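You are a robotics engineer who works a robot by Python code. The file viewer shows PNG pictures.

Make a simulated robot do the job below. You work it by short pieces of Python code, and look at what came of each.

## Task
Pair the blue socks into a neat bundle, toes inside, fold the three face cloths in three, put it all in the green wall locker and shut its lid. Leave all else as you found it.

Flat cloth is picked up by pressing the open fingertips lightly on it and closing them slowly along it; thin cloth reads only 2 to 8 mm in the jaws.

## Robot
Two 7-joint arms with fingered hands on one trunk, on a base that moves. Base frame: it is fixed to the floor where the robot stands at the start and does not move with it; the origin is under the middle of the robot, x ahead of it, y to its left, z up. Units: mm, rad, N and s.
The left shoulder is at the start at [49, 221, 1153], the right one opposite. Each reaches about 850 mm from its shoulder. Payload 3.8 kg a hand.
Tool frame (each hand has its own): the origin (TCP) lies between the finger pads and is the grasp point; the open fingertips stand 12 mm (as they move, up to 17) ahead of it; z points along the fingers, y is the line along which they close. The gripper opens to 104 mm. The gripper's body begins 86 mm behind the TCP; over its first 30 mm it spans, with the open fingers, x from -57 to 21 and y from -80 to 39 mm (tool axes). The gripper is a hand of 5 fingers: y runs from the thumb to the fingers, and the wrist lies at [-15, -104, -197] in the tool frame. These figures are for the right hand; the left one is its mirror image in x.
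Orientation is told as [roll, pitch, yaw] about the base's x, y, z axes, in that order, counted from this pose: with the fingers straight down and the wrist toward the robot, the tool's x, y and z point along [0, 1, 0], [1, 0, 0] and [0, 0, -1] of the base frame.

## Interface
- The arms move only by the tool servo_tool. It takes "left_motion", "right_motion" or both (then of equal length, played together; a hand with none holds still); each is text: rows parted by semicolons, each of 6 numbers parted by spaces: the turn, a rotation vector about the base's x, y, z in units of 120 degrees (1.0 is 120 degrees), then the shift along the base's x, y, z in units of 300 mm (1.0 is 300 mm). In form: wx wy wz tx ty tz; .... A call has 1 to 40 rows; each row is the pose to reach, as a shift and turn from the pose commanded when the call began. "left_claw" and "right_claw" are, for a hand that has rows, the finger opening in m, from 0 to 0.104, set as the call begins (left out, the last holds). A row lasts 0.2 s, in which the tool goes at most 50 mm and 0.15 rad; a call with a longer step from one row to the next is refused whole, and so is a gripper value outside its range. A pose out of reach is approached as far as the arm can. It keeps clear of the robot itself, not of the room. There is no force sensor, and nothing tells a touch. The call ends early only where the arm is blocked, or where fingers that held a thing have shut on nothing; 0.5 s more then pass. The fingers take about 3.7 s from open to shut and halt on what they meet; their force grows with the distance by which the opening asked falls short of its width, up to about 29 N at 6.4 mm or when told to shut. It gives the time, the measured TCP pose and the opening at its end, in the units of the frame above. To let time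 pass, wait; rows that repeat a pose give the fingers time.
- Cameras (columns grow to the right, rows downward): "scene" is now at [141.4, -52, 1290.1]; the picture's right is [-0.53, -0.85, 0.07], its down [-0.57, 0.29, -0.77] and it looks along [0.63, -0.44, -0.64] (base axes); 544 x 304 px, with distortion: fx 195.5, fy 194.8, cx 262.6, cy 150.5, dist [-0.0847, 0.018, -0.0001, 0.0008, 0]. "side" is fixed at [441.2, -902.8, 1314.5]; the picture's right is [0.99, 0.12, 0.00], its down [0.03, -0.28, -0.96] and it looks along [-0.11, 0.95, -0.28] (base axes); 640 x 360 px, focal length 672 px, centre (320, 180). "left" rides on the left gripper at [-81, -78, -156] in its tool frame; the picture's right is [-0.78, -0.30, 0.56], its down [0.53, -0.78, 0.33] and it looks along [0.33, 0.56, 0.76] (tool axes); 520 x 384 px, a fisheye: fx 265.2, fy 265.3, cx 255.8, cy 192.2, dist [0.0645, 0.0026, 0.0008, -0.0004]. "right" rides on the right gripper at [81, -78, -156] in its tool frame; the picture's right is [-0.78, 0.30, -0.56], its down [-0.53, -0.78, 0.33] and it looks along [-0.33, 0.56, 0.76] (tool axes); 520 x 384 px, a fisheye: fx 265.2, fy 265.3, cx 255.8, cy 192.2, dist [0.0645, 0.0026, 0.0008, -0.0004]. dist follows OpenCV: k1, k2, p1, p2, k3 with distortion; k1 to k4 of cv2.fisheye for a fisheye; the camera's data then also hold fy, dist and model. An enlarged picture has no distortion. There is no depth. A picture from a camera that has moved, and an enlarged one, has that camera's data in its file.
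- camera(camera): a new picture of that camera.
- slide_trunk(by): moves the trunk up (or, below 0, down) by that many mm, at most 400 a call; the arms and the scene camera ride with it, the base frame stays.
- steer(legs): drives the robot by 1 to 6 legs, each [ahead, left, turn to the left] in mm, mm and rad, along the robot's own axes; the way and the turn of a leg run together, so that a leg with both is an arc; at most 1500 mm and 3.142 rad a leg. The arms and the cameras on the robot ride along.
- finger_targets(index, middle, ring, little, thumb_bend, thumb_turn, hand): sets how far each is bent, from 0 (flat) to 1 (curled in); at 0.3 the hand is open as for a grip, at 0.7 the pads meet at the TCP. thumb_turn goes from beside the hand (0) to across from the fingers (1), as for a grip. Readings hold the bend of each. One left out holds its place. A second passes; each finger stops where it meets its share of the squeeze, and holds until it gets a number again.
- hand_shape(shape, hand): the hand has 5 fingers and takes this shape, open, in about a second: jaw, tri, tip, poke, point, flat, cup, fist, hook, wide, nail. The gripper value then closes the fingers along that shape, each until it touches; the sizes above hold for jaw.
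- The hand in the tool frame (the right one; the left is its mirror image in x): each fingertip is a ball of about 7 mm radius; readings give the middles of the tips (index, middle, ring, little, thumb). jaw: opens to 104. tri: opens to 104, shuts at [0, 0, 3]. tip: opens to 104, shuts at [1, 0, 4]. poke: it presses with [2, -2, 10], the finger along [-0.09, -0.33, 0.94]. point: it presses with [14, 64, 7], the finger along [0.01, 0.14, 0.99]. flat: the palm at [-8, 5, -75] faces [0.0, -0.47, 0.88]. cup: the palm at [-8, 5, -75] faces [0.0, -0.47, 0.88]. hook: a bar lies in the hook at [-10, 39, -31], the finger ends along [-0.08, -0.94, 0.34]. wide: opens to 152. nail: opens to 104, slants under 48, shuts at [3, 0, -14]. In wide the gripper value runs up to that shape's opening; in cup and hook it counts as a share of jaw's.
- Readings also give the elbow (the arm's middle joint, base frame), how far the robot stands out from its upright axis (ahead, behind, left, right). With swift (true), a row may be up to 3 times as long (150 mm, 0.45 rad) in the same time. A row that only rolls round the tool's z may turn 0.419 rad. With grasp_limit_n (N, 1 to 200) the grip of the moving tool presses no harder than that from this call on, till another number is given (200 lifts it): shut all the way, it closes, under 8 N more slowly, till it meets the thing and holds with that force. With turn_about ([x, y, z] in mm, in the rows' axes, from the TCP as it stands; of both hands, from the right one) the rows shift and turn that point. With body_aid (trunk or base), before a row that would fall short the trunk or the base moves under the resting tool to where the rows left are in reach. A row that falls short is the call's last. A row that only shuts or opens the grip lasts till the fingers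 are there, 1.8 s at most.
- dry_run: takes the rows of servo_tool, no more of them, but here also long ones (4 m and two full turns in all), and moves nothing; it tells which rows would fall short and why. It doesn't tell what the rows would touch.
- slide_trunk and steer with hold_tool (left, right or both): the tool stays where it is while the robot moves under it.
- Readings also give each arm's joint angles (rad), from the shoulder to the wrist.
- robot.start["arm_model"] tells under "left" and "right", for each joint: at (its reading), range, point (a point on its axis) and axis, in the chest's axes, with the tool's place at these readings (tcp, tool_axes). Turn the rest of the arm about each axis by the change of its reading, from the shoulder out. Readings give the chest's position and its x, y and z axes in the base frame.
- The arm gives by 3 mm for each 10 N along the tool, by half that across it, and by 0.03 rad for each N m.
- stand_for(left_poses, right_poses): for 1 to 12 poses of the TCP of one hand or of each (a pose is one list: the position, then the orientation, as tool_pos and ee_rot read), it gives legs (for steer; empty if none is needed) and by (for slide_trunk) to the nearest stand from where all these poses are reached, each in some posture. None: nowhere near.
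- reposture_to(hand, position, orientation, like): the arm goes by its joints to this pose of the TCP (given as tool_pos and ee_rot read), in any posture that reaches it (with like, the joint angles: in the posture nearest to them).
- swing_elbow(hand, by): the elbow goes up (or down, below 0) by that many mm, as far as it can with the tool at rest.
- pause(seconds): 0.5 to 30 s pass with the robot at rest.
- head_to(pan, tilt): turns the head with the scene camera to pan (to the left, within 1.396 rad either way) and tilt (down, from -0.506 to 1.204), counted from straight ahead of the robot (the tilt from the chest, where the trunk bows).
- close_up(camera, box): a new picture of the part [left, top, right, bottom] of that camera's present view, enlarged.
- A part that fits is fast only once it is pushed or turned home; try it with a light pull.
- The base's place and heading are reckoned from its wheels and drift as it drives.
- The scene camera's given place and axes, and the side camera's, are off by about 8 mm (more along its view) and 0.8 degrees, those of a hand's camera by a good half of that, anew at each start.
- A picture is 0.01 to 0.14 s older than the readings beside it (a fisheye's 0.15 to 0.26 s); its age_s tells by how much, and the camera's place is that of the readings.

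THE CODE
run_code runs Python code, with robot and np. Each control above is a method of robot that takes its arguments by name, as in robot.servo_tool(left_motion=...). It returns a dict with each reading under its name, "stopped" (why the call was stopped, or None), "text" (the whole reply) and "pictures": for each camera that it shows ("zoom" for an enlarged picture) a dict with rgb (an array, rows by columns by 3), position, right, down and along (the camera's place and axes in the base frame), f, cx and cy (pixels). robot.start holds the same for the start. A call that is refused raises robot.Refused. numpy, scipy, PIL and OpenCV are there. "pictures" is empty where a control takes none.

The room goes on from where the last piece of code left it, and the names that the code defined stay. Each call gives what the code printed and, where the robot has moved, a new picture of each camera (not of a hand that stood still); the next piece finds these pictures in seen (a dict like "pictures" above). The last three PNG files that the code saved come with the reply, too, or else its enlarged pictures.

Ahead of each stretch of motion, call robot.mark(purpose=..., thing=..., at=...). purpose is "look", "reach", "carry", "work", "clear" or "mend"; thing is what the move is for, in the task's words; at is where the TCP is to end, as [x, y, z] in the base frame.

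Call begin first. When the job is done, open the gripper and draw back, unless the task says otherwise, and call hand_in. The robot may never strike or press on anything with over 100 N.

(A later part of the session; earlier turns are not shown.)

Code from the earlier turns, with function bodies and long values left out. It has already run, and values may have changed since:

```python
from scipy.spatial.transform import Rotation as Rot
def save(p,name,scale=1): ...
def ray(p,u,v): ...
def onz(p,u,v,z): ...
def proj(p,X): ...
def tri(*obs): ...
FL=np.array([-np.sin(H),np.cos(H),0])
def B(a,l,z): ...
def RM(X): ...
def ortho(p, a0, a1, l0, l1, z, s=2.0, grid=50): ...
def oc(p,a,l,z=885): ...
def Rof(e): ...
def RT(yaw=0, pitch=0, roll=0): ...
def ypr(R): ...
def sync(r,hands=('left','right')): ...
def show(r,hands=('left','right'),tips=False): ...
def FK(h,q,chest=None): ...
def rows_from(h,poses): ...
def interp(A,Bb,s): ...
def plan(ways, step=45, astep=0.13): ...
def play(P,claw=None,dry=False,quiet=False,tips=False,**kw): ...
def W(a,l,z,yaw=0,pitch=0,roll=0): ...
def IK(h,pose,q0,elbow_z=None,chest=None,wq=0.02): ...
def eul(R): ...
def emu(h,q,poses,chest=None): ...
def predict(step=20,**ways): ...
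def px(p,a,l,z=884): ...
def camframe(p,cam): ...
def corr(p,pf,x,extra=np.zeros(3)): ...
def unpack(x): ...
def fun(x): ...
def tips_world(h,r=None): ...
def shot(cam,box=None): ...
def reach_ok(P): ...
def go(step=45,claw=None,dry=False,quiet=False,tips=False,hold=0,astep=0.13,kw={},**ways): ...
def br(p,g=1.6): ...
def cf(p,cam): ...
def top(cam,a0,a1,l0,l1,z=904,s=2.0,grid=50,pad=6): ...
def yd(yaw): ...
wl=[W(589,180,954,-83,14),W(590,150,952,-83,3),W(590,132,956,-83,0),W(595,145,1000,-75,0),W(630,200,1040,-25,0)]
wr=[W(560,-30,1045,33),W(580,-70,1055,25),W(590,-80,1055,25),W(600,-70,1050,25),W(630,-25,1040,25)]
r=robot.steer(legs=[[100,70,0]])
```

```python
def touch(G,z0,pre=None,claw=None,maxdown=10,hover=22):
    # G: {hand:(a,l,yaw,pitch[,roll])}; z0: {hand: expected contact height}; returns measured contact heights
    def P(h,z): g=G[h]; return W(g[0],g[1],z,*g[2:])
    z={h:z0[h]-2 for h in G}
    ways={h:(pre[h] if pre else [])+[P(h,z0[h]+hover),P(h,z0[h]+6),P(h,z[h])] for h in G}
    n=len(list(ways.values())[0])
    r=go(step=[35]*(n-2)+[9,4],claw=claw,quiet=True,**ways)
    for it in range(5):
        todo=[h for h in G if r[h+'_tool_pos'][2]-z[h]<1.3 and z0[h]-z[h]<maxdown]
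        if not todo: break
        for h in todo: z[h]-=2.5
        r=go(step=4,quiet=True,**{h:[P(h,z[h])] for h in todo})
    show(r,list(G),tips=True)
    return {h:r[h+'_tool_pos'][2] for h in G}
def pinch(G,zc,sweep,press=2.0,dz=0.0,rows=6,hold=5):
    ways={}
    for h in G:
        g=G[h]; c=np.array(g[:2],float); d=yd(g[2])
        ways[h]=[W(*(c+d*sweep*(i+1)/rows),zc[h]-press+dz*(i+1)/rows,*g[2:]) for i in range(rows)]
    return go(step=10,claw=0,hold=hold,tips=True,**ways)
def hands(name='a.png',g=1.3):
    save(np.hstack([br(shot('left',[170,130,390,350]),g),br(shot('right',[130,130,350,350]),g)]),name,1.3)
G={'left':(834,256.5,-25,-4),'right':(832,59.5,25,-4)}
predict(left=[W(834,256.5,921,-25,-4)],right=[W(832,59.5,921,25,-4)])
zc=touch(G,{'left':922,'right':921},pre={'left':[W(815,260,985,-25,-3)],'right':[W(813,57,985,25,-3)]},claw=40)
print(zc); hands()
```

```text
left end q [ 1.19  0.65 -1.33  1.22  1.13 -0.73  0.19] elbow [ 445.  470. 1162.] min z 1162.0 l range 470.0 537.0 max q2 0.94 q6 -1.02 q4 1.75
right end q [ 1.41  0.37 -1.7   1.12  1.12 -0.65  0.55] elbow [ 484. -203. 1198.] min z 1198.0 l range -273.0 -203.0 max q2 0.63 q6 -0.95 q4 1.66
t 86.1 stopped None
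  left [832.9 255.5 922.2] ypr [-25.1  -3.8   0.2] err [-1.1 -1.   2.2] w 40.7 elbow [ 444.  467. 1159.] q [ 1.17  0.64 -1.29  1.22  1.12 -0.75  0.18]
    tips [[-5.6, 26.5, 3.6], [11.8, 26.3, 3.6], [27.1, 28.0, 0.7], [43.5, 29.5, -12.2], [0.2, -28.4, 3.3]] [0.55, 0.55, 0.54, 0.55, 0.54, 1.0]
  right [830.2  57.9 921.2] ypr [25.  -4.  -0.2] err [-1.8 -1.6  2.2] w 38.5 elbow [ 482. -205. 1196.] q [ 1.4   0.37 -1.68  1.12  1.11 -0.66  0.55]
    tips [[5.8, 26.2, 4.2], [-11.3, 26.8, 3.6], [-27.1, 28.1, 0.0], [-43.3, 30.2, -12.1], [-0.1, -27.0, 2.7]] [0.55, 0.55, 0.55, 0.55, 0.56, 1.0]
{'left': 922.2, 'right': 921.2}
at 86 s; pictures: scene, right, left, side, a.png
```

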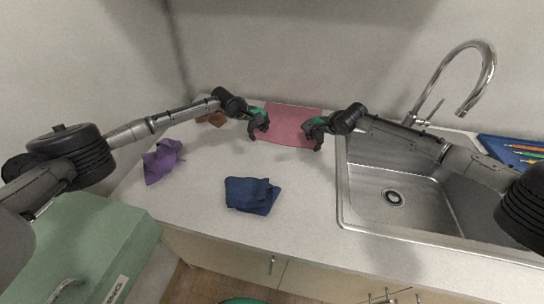

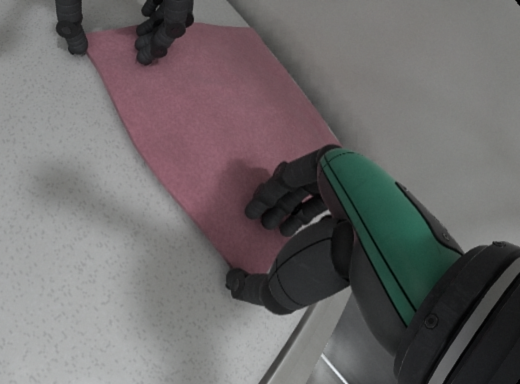

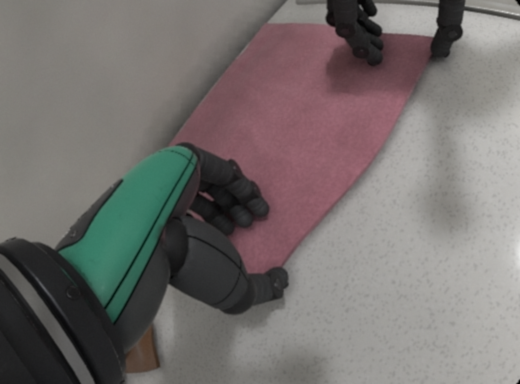

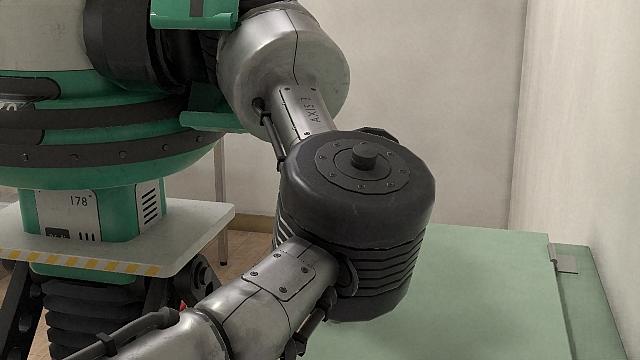

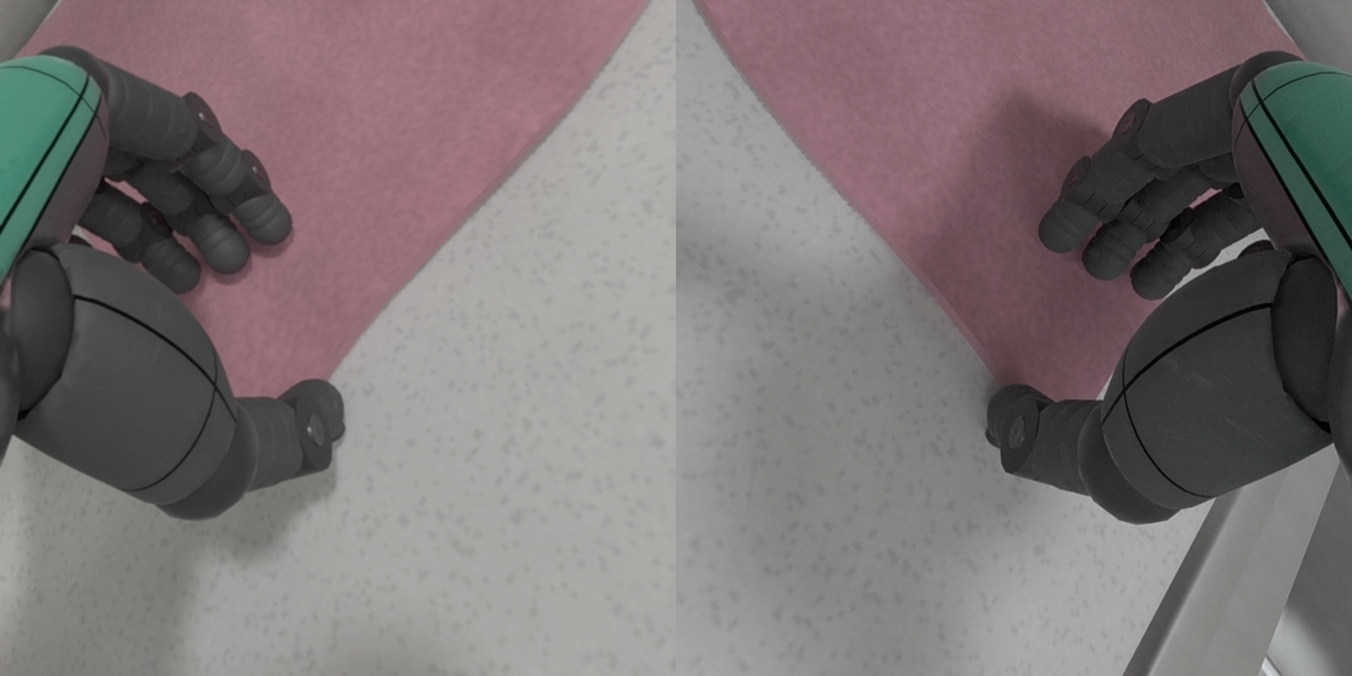

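```python
G={'left':(834,256.5,-25,-1.5),'right':(832,59.5,25,-1.5)}
r=go(left=[W(834,256.5,919.3,-25,-1.5)],right=[W(832,59.5,918.3,25,-1.5)])
zc={h:r[h+'_tool_pos'][2] for h in G}
r=pinch(G,zc,14,press=2.3,rows=5)
hands()
```

```text
t 86.9 stopped None
  left [832.8 255.2 922.1] ypr [-25.1  -1.8   0.2] err [-1.2 -1.3  2.8] w 39.2 elbow [ 447.  462. 1161.] q [ 1.19  0.62 -1.3   1.19  1.14 -0.79  0.16]
  right [830.8  58.2 920.3] ypr [25.  -1.6 -0.2] err [-1.2 -1.3  2. ] w 41.1 elbow [ 485. -195. 1197.] q [ 1.4   0.34 -1.67  1.07  1.17 -0.7   0.48]
t 89.4 stopped None
  left [845.3 248.6 922.8] ypr [-25.1  -2.    0.1] err [-1.4 -2.   3. ] w 0.0 elbow [ 457.  448. 1165.] q [ 1.22  0.56 -1.32  1.1   1.18 -0.77  0.13]
    tips [[-6.3, 6.1, 4.9], [10.4, 4.6, 3.5], [27.1, -1.6, 0.8], [42.7, 1.0, -11.7], [-1.0, -9.7, 3.3]] [0.66, 0.71, 0.72, 0.72, 0.7, 1.0]
  right [842.7  65.  921.1] ypr [25.1 -1.6 -0.1] err [-1.9 -0.4  3.1] w 0.0 elbow [ 488. -178. 1195.] q [ 1.4   0.28 -1.66  0.97  1.22 -0.7   0.41]
    tips [[4.9, 5.1, 4.8], [-10.8, 8.4, 4.1], [-27.5, 0.1, 1.3], [-43.0, 1.4, -12.0], [-0.1, -10.0, 3.7]] [0.68, 0.69, 0.72, 0.72, 0.7, 1.0]
at 89 s; pictures: scene, right, left, side, a.png
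```

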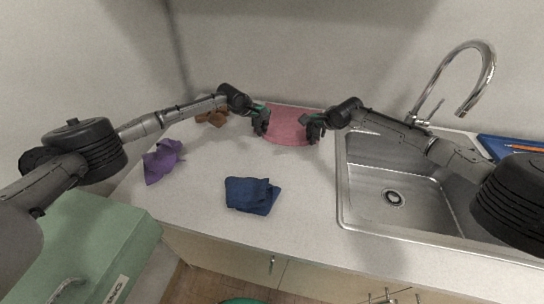

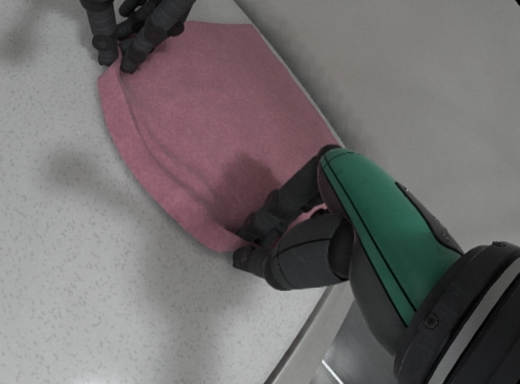

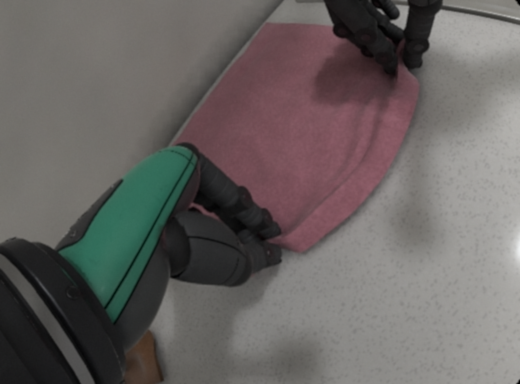

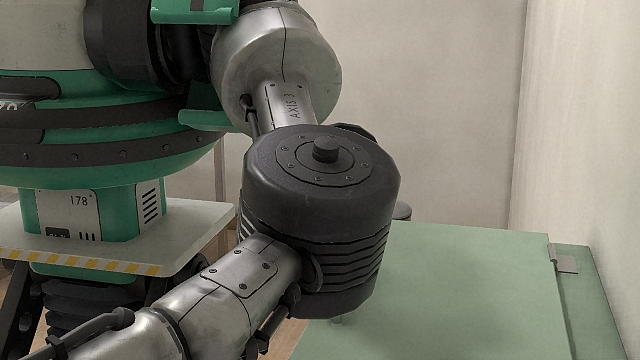

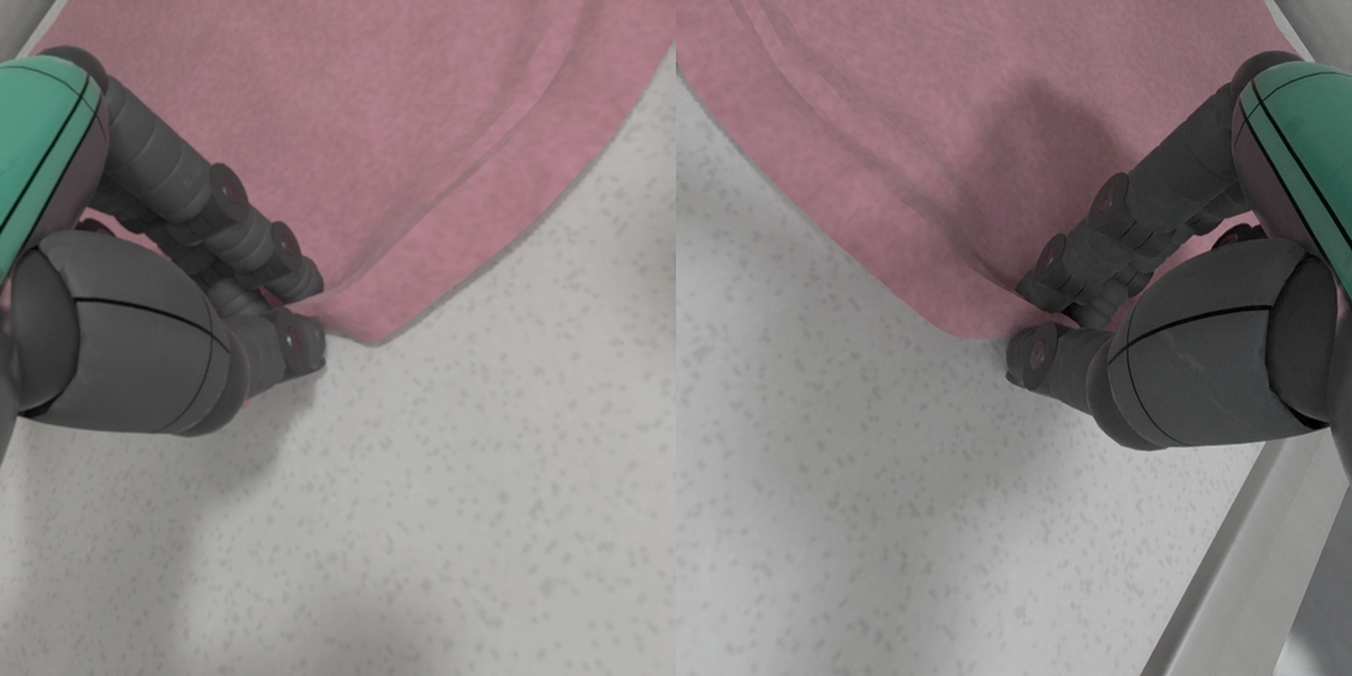

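```python
def WT(a,l,z,yaw=0,pitch=0,tilt=0): return (B(a,l,z),Rot.from_rotvec(FL*np.radians(tilt)).as_matrix()@RT(yaw,pitch))
def both(seq,ll,lr,yaw=25,pitch=0,da=0,dz=0):
    return dict(left=[WT(a+da/2,ll,z+dz/2,-yaw,pitch,t) for a,z,t in seq],right=[WT(a-da/2,lr,z-dz/2,yaw,pitch,t) for a,z,t in seq])
w=both([(838,940,0),(760,955,0),(700,975,0),(677,985,0)],251,64,da=2,dz=1)
predict(**w)
robot.mark(purpose='work',thing='pink face cloth: draw it near and fold the near third over',at=B(735,251,938).tolist())
r=go(step=[10,22,22,13],**w); print(r['stands out'])
save(top('scene',560,960,-30,360,905,2.2),'a.png'); hands('b.png')
```

```text
left end q [ 1.19  1.04 -1.32  1.99  0.99 -0.99  0.61] elbow [ 372.  555. 1197.] min z 1169.0 l range 449.0 555.0 max q2 1.04 q6 -0.99 q4 1.99
right end q [ 1.53  0.68 -1.7   1.9   0.92 -1.    0.98] elbow [ 449. -287. 1235.] min z 1199.0 l range -287.0 -179.0 max q2 0.68 q6 -1.0 q4 1.9
t 92.4 stopped None
  left [677.1 250.  986.3] ypr [-25.   -0.1  -0.1] err [-0.9 -1.   0.8] w 0.0 elbow [ 371.  556. 1195.] q [ 1.18  1.05 -1.31  2.    0.98 -1.    0.61]
  right [675.   62.6 984.9] ypr [25.1 -0.3  0.1] err [-1.  -1.4  0.4] w 0.0 elbow [ 448. -291. 1235.] q [ 1.53  0.7  -1.7   1.91  0.91 -1.    0.98]
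[540.0, 360.0, 530.0, 450.0]
at 92 s; pictures: scene, right, left, side, a.png, b.png
```

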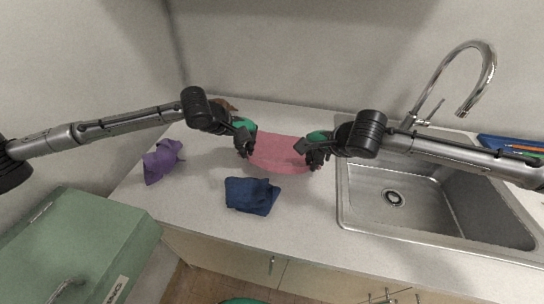

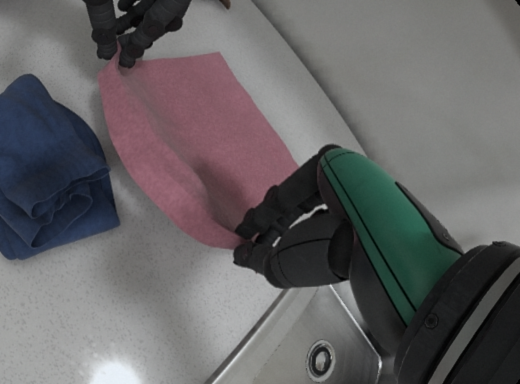

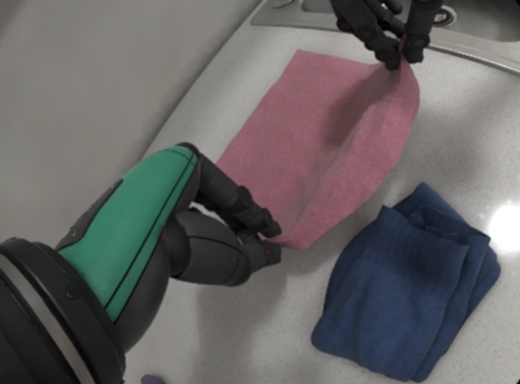

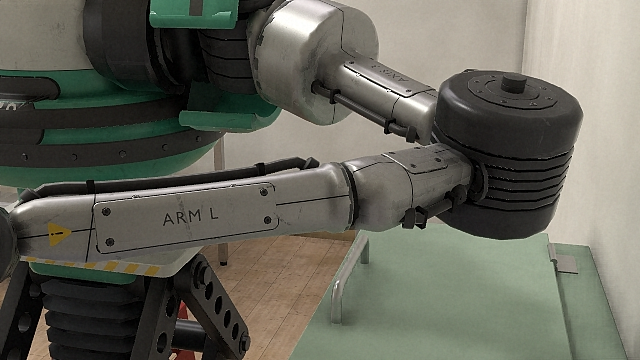

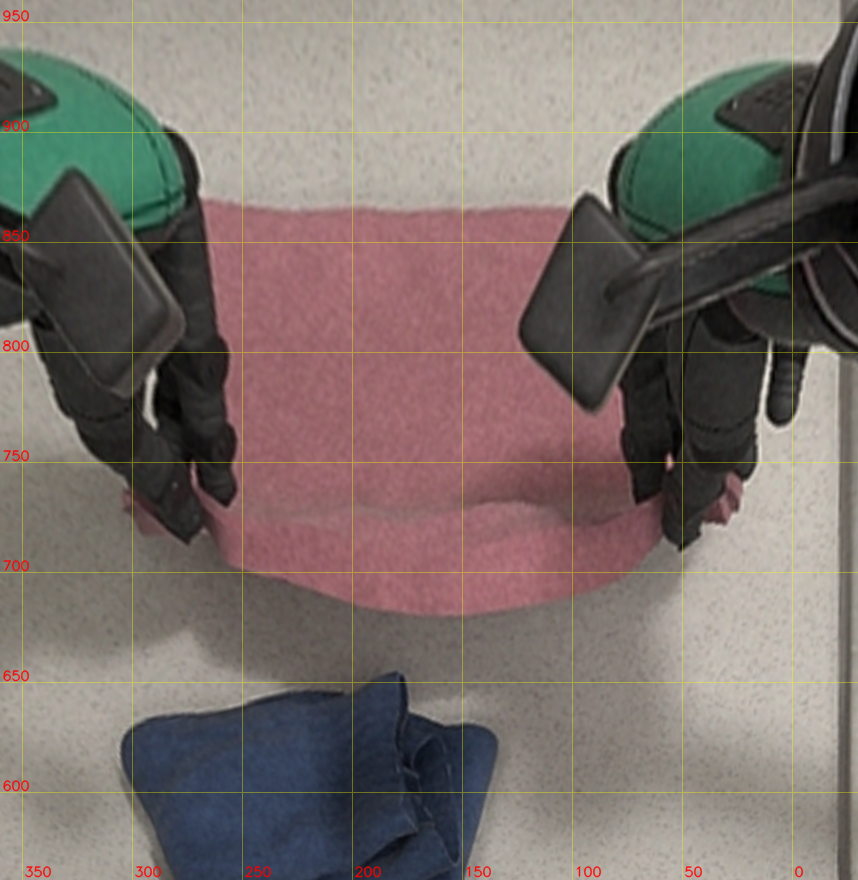

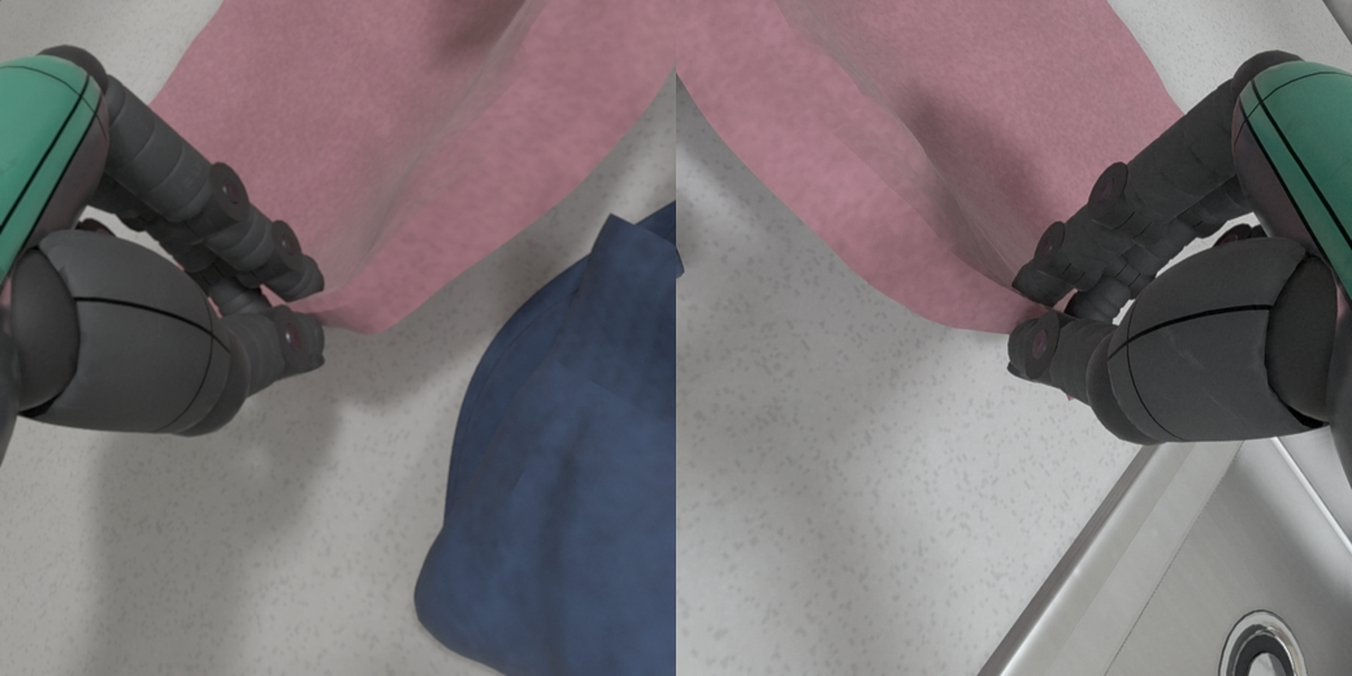

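```python
w=both([(700,978,10),(725,962,22),(741,942,30)],252,63,da=2,dz=1)
predict(**w)
r=go(step=10,**w)
save(top('scene',620,920,-30,360,908,2.4),'a.png'); hands('b.png')
save(np.hstack([top('left',640,900,0,310,908,2),top('right',640,900,0,310,908,2)]),'c.png')
```

```text
left end q [ 1.3   0.55 -1.32  1.08  1.49 -1.32  0.12] elbow [ 465.  445. 1184.] min z 1184.0 l range 445.0 544.0 max q2 0.98 q6 -1.32 q4 1.88
right end q [ 1.45  0.27 -1.61  0.95  1.65 -1.19  0.27] elbow [ 492. -175. 1211.] min z 1211.0 l range -277.0 -175.0 max q2 0.64 q6 -1.19 q4 1.79
t 94.6 stopped None
  left [741.5 250.7 943.1] ypr [-28.4  27.2 -13.8] err [-0.5 -1.3  0.6] w 0.0 elbow [ 465.  445. 1184.] q [ 1.3   0.55 -1.31  1.08  1.48 -1.33  0.12]
  right [739.   62.1 942.3] ypr [28.5 26.9 14. ] err [-1.  -0.9  0.8] w 0.0 elbow [ 491. -178. 1209.] q [ 1.44  0.28 -1.59  0.96  1.64 -1.2   0.27]
at 95 s; pictures: scene, right, left, side, a.png, b.png, c.png
```

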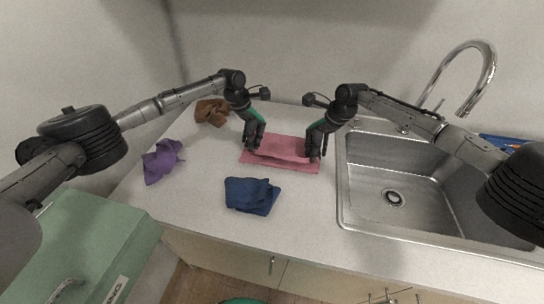

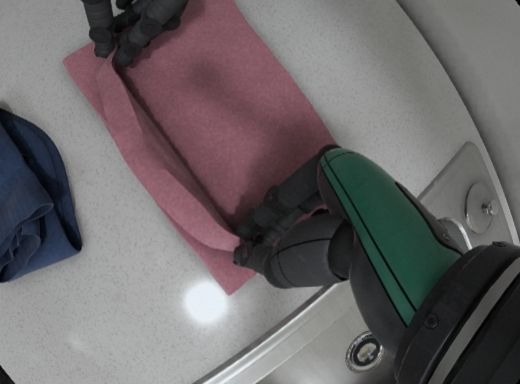

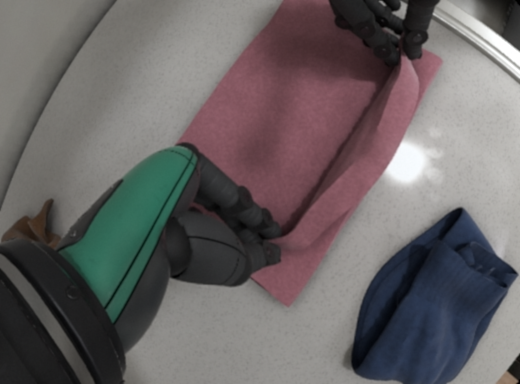

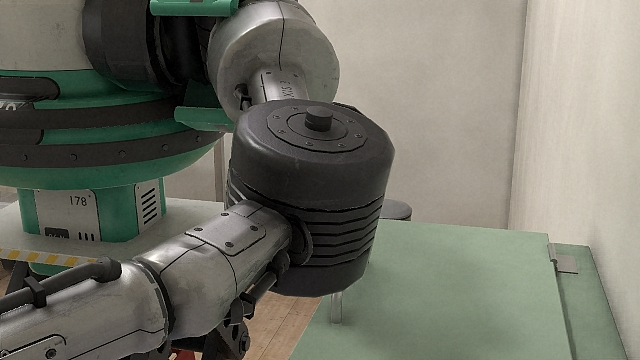

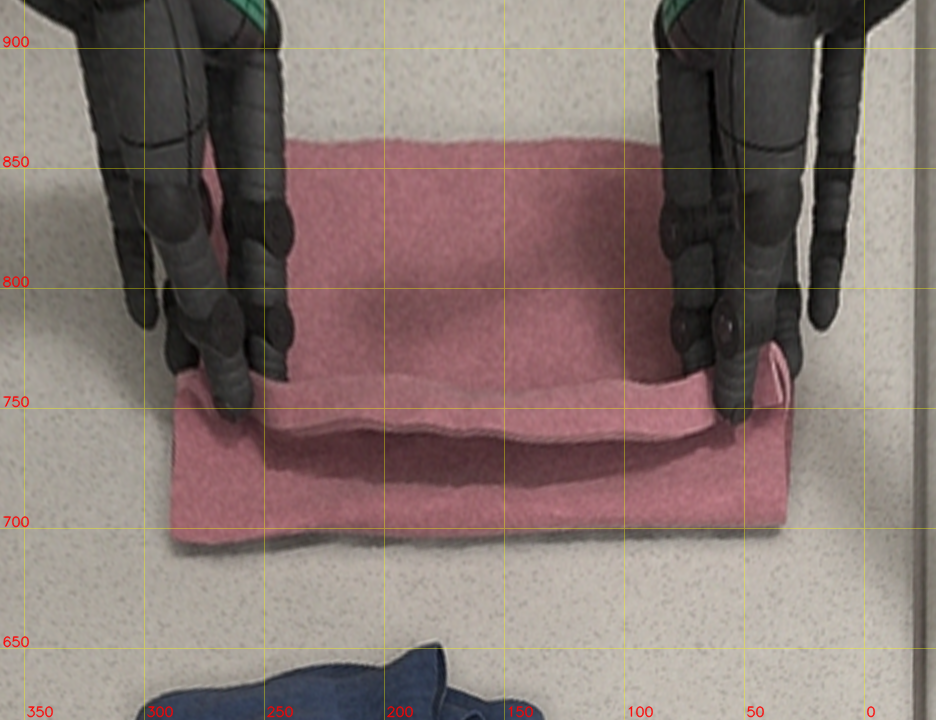

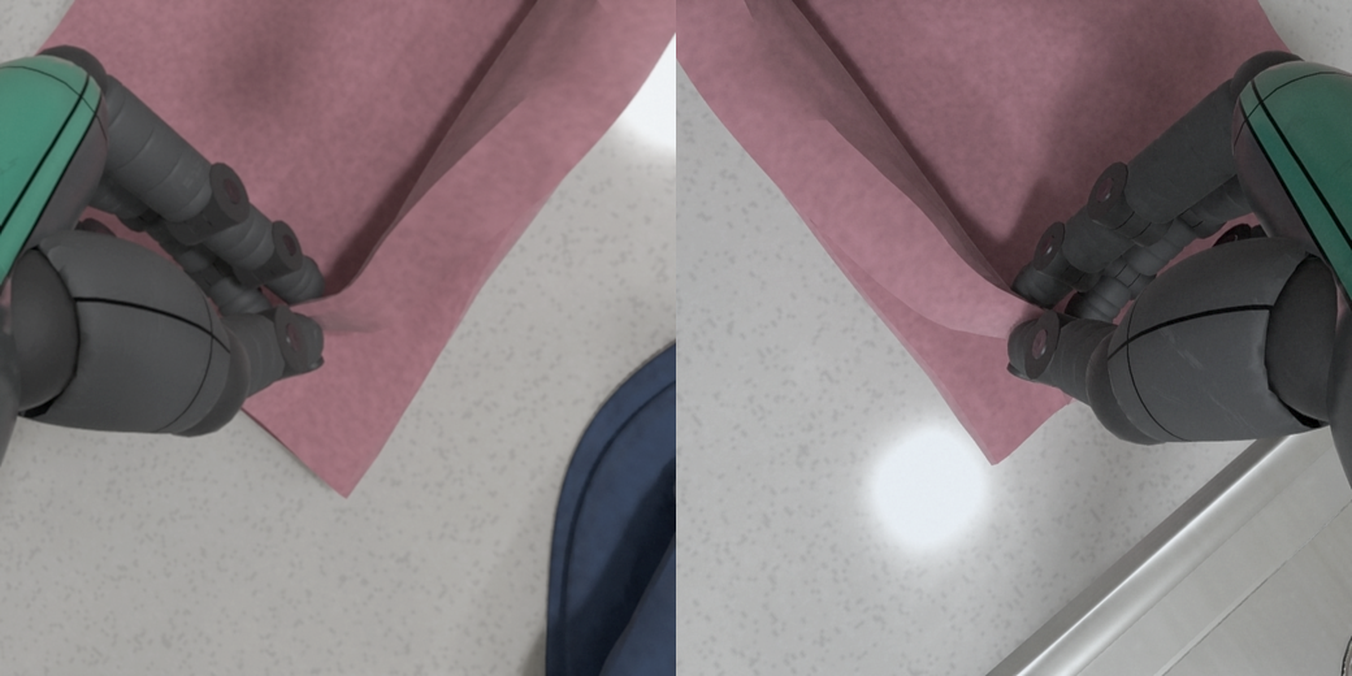

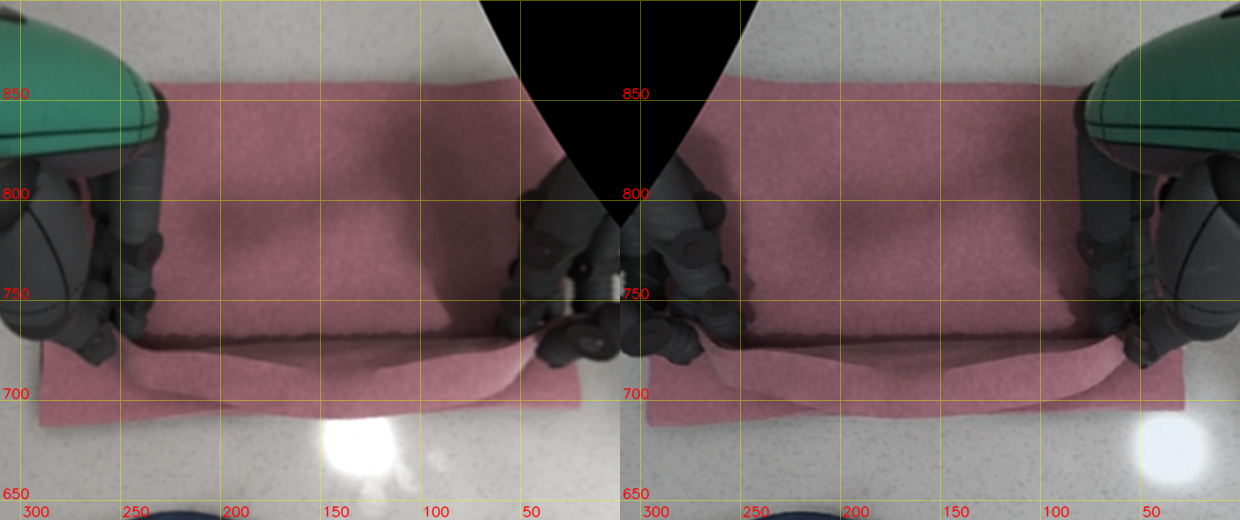

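```python
w=both([(751,938,35)],253,62,da=6,dz=1)
r=go(step=6,quiet=True,**w)
w=both([(764,939,27),(790,934,8),(812,934,0),(822,960,0)],256,59,da=4,dz=1)
predict(**w)
r=go(step=[5,8,9,14],claw=40,**w)
save(top('scene',620,920,-30,360,908,2.4),'a.png'); hands('b.png')
save(np.hstack([top('left',640,900,0,310,908,2),top('right',640,900,0,310,908,2)]),'c.png')
```

```text
left end q [ 1.27  0.66 -1.32  1.27  1.18 -0.88  0.2 ] elbow [ 449.  473. 1182.] min z 1173.0 l range 420.0 477.0 max q2 0.68 q6 -1.34 q4 1.3
right end q [ 1.49  0.38 -1.7   1.18  1.23 -0.78  0.51] elbow [ 486. -208. 1223.] min z 1206.0 l range -211.0 -151.0 max q2 0.39 q6 -1.23 q4 1.21
t 98.5 stopped None
  left [823.5 255.2 961.8] ypr [-24.8   0.2   0. ] err [-0.5 -0.8  1.3] w 41.8 elbow [ 449.  473. 1182.] q [ 1.27  0.66 -1.32  1.28  1.18 -0.9   0.21]
  right [818.7  57.5 960. ] ypr [24.9  0.2 -0.1] err [-1.3 -1.5  0.5] w 40.7 elbow [ 486. -210. 1226.] q [ 1.52  0.39 -1.72  1.19  1.24 -0.78  0.53]
at 99 s; pictures: scene, right, left, side, a.png, b.png, c.png
```

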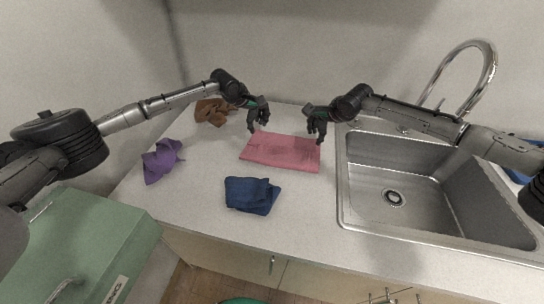

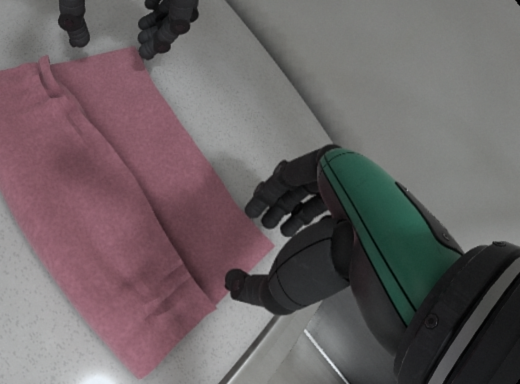

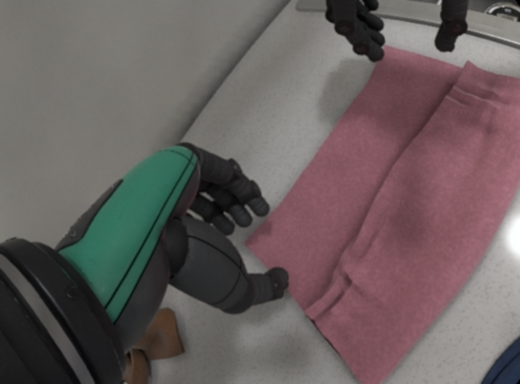

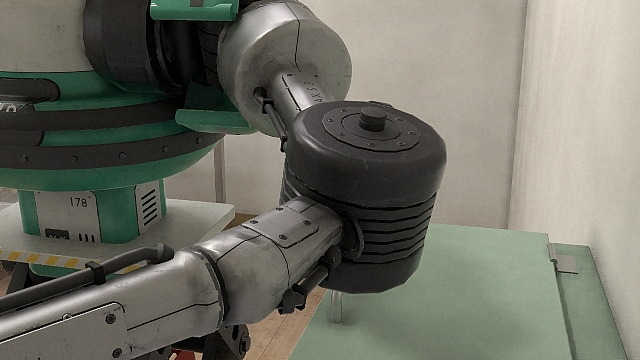

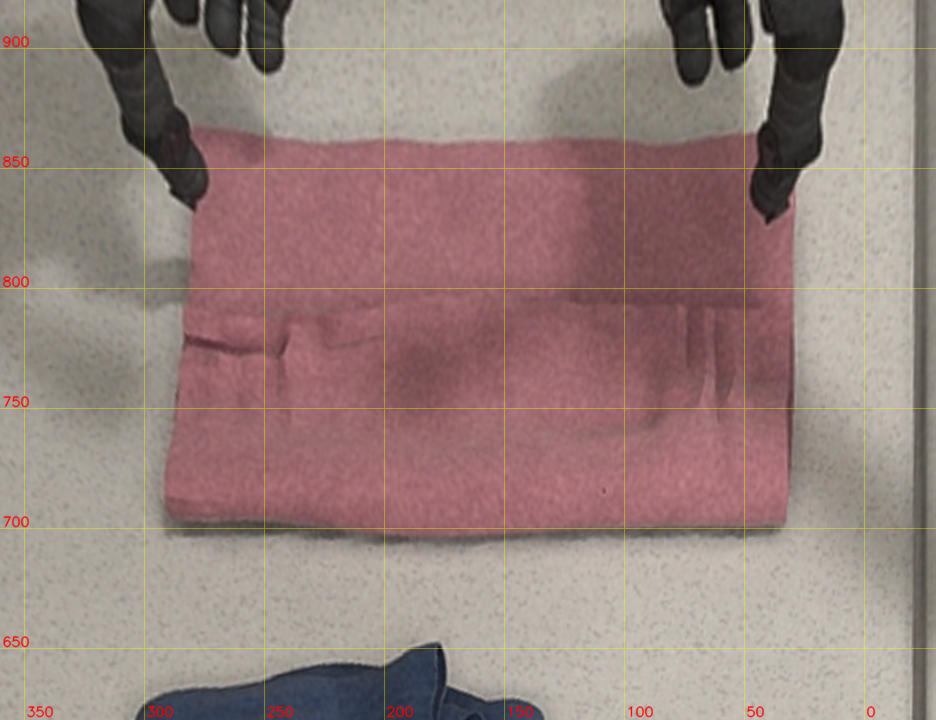

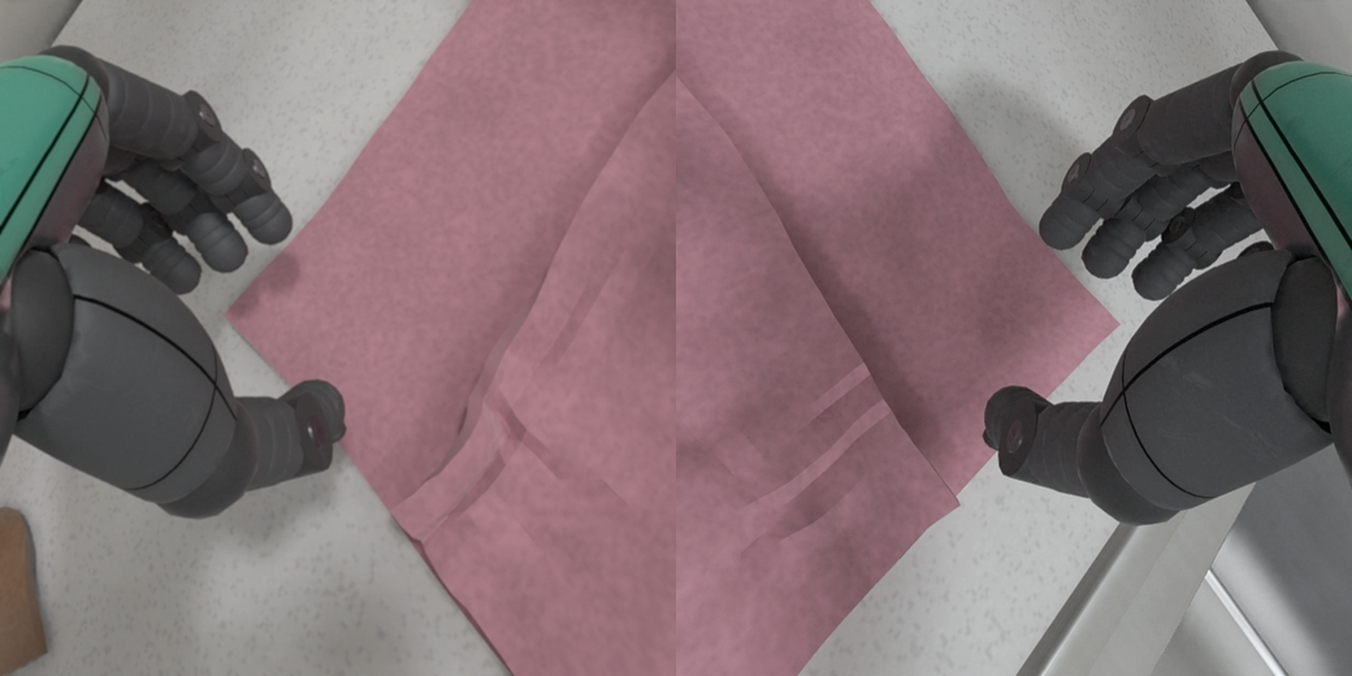

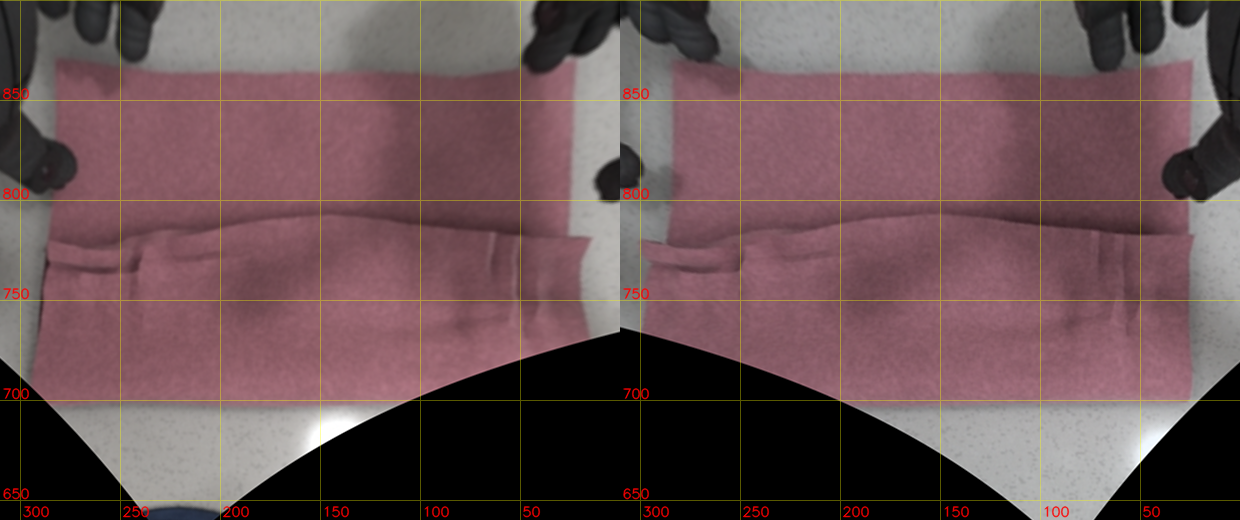

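```python
G={'left':(852,252,-25,2.5),'right':(850,57,25,2.5)}
robot.mark(purpose='reach',thing='pink face cloth, far corners',at=B(852,252,921).tolist())
zc=touch(G,{'left':921.6,'right':920.3},claw=34,hover=18)
hands('a.png')
r=pinch(G,zc,-12,press=2.3,rows=4)
hands('b.png')
```

```text
t 100.2 stopped None
  left [851.2 251.  921.6] ypr [-24.8   2.4   0. ] err [-0.8 -1.   2. ] w 34.4 elbow [ 469.  428. 1169.] q [ 1.25  0.49 -1.31  0.98  1.23 -0.86  0.05]
    tips [[-6.3, 24.2, 3.8], [12.0, 24.1, 4.4], [27.0, 24.4, 1.5], [42.4, 26.5, -11.8], [-0.2, -24.6, 2.8]] [0.57, 0.57, 0.57, 0.57, 0.56, 1.0]
  right [848.7  55.7 919.9] ypr [25.   2.4 -0.1] err [-1.3 -1.3  1.6] w 35.1 elbow [ 493. -161. 1199.] q [ 1.42  0.22 -1.67  0.84  1.36 -0.75  0.27]
    tips [[6.4, 24.4, 4.4], [-11.0, 24.0, 4.0], [-28.2, 25.5, 0.0], [-43.2, 25.6, -11.1], [-0.3, -23.7, 3.3]] [0.57, 0.57, 0.57, 0.57, 0.56, 1.0]
t 102.5 stopped None
  left [839.3 254.9 923.3] ypr [-24.8   2.2   0. ] err [-1.9 -2.2  4. ] w 0.0 elbow [ 462.  443. 1172.] q [ 1.25  0.55 -1.35  1.06  1.23 -0.85  0.1 ]
    tips [[-6.1, 5.7, 4.7], [12.8, 2.6, 4.4], [26.5, 0.3, -0.5], [42.8, 1.8, -12.3], [-1.1, -9.7, 4.5]] [0.67, 0.71, 0.72, 0.72, 0.7, 1.0]
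  right [837.2  51.8 922. ] ypr [24.9  2.1  0. ] err [-1.9 -0.1  4.4] w 0.0 elbow [ 490. -178. 1202.] q [ 1.43  0.28 -1.69  0.94  1.32 -0.75  0.35]
    tips [[6.9, 4.8, 5.8], [-6.2, 6.1, 5.3], [-28.6, -0.8, 0.5], [-42.8, 3.0, -12.2], [1.7, -9.4, 3.5]] [0.68, 0.69, 0.72, 0.72, 0.7, 1.0]
at 102 s; pictures: scene, right, left, side, a.png, b.png
```

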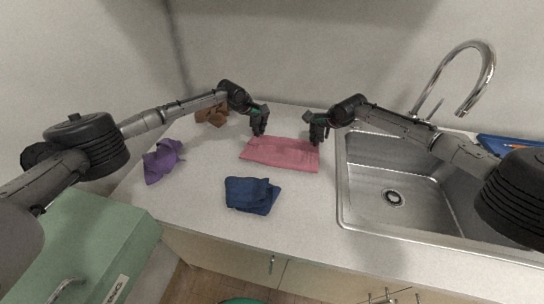

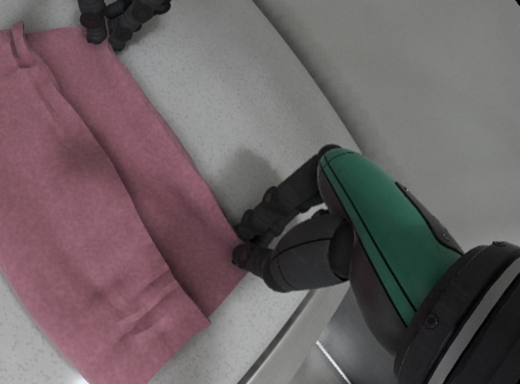

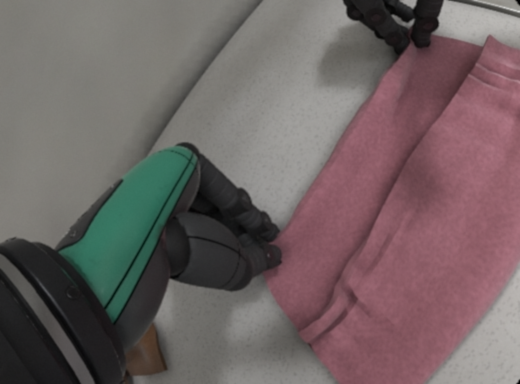

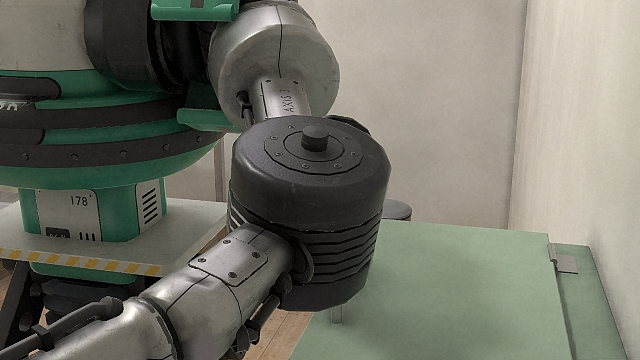

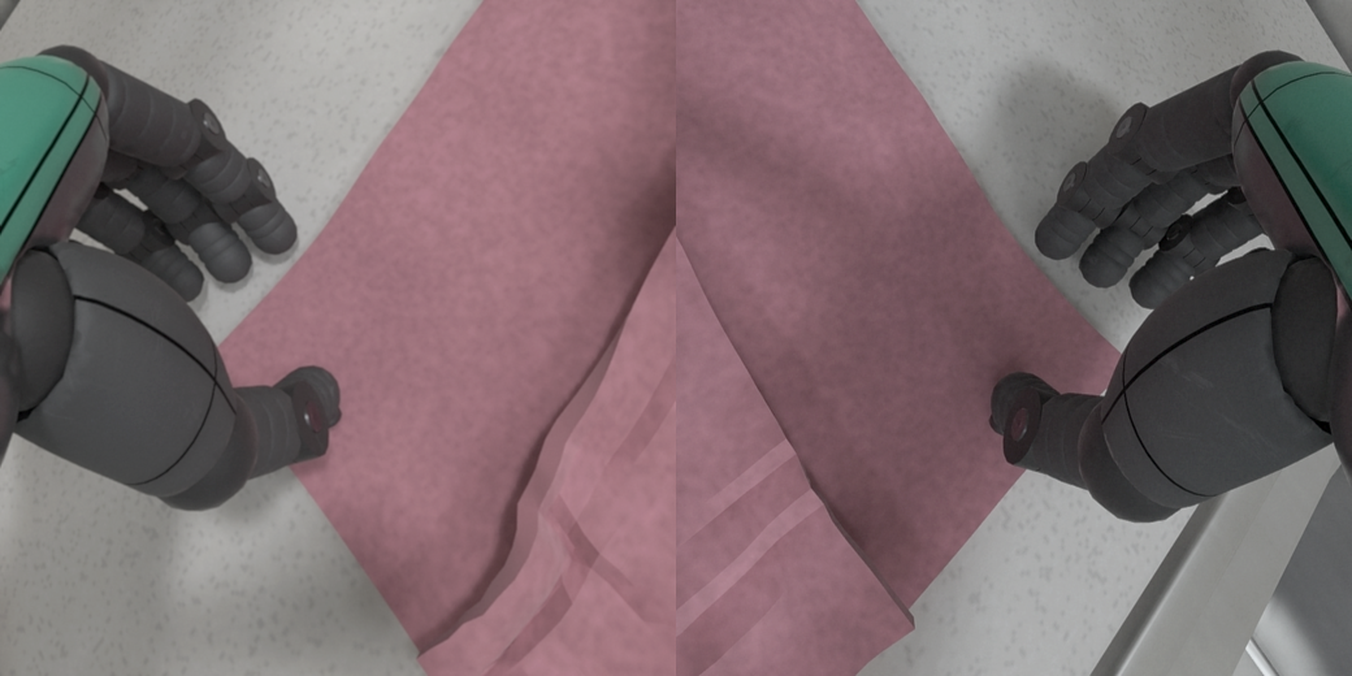

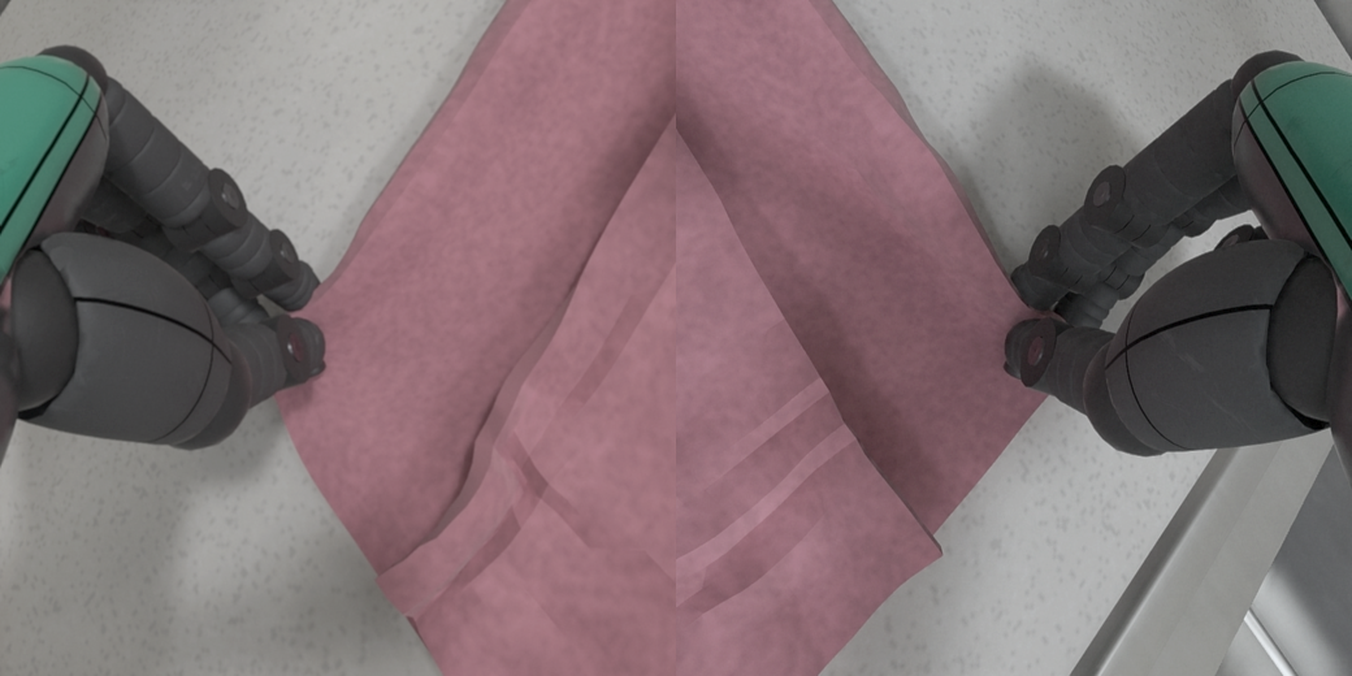

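```python
w=both([(834,945,-3),(815,961,-10),(792,965,-17),(768,955,-24),(750,938,-28)],258,52,da=2,dz=1)
predict(**w)
robot.mark(purpose='work',thing='pink face cloth: fold the far third over',at=B(750,258,938).tolist())
r=go(step=12,**w)
save(top('scene',620,920,-30,360,910,2.4),'a.png'); hands('b.png')
save(np.hstack([top('left',640,900,0,310,910,2),top('right',640,900,0,310,910,2)]),'c.png')
```

```text
left end q [ 0.87  0.98 -1.24  1.87  0.1  -0.62  0.97] elbow [ 354.  545. 1141.] min z 1141.0 l range 455.0 545.0 max q2 0.98 q6 -0.82 q4 1.87
right end q [ 1.28  0.67 -1.74  1.79  0.02 -0.85  1.33] elbow [ 437. -284. 1175.] min z 1175.0 l range -284.0 -190.0 max q2 0.67 q6 -0.85 q4 1.79
t 105.8 stopped None
  left [749.9 257.  939.8] ypr [-27.8 -25.1  12.5] err [-1.1 -1.   1.3] w 0.0 elbow [ 354.  545. 1139.] q [ 0.86  0.99 -1.23  1.89  0.1  -0.63  0.96]
  right [747.8  50.6 938.1] ypr [ 28.  -25.2 -12.5] err [-1.2 -1.4  0.6] w 0.0 elbow [ 437. -287. 1175.] q [ 1.28  0.68 -1.74  1.81  0.02 -0.85  1.33]
at 106 s; pictures: scene, right, left, side, a.png, b.png, c.png
```

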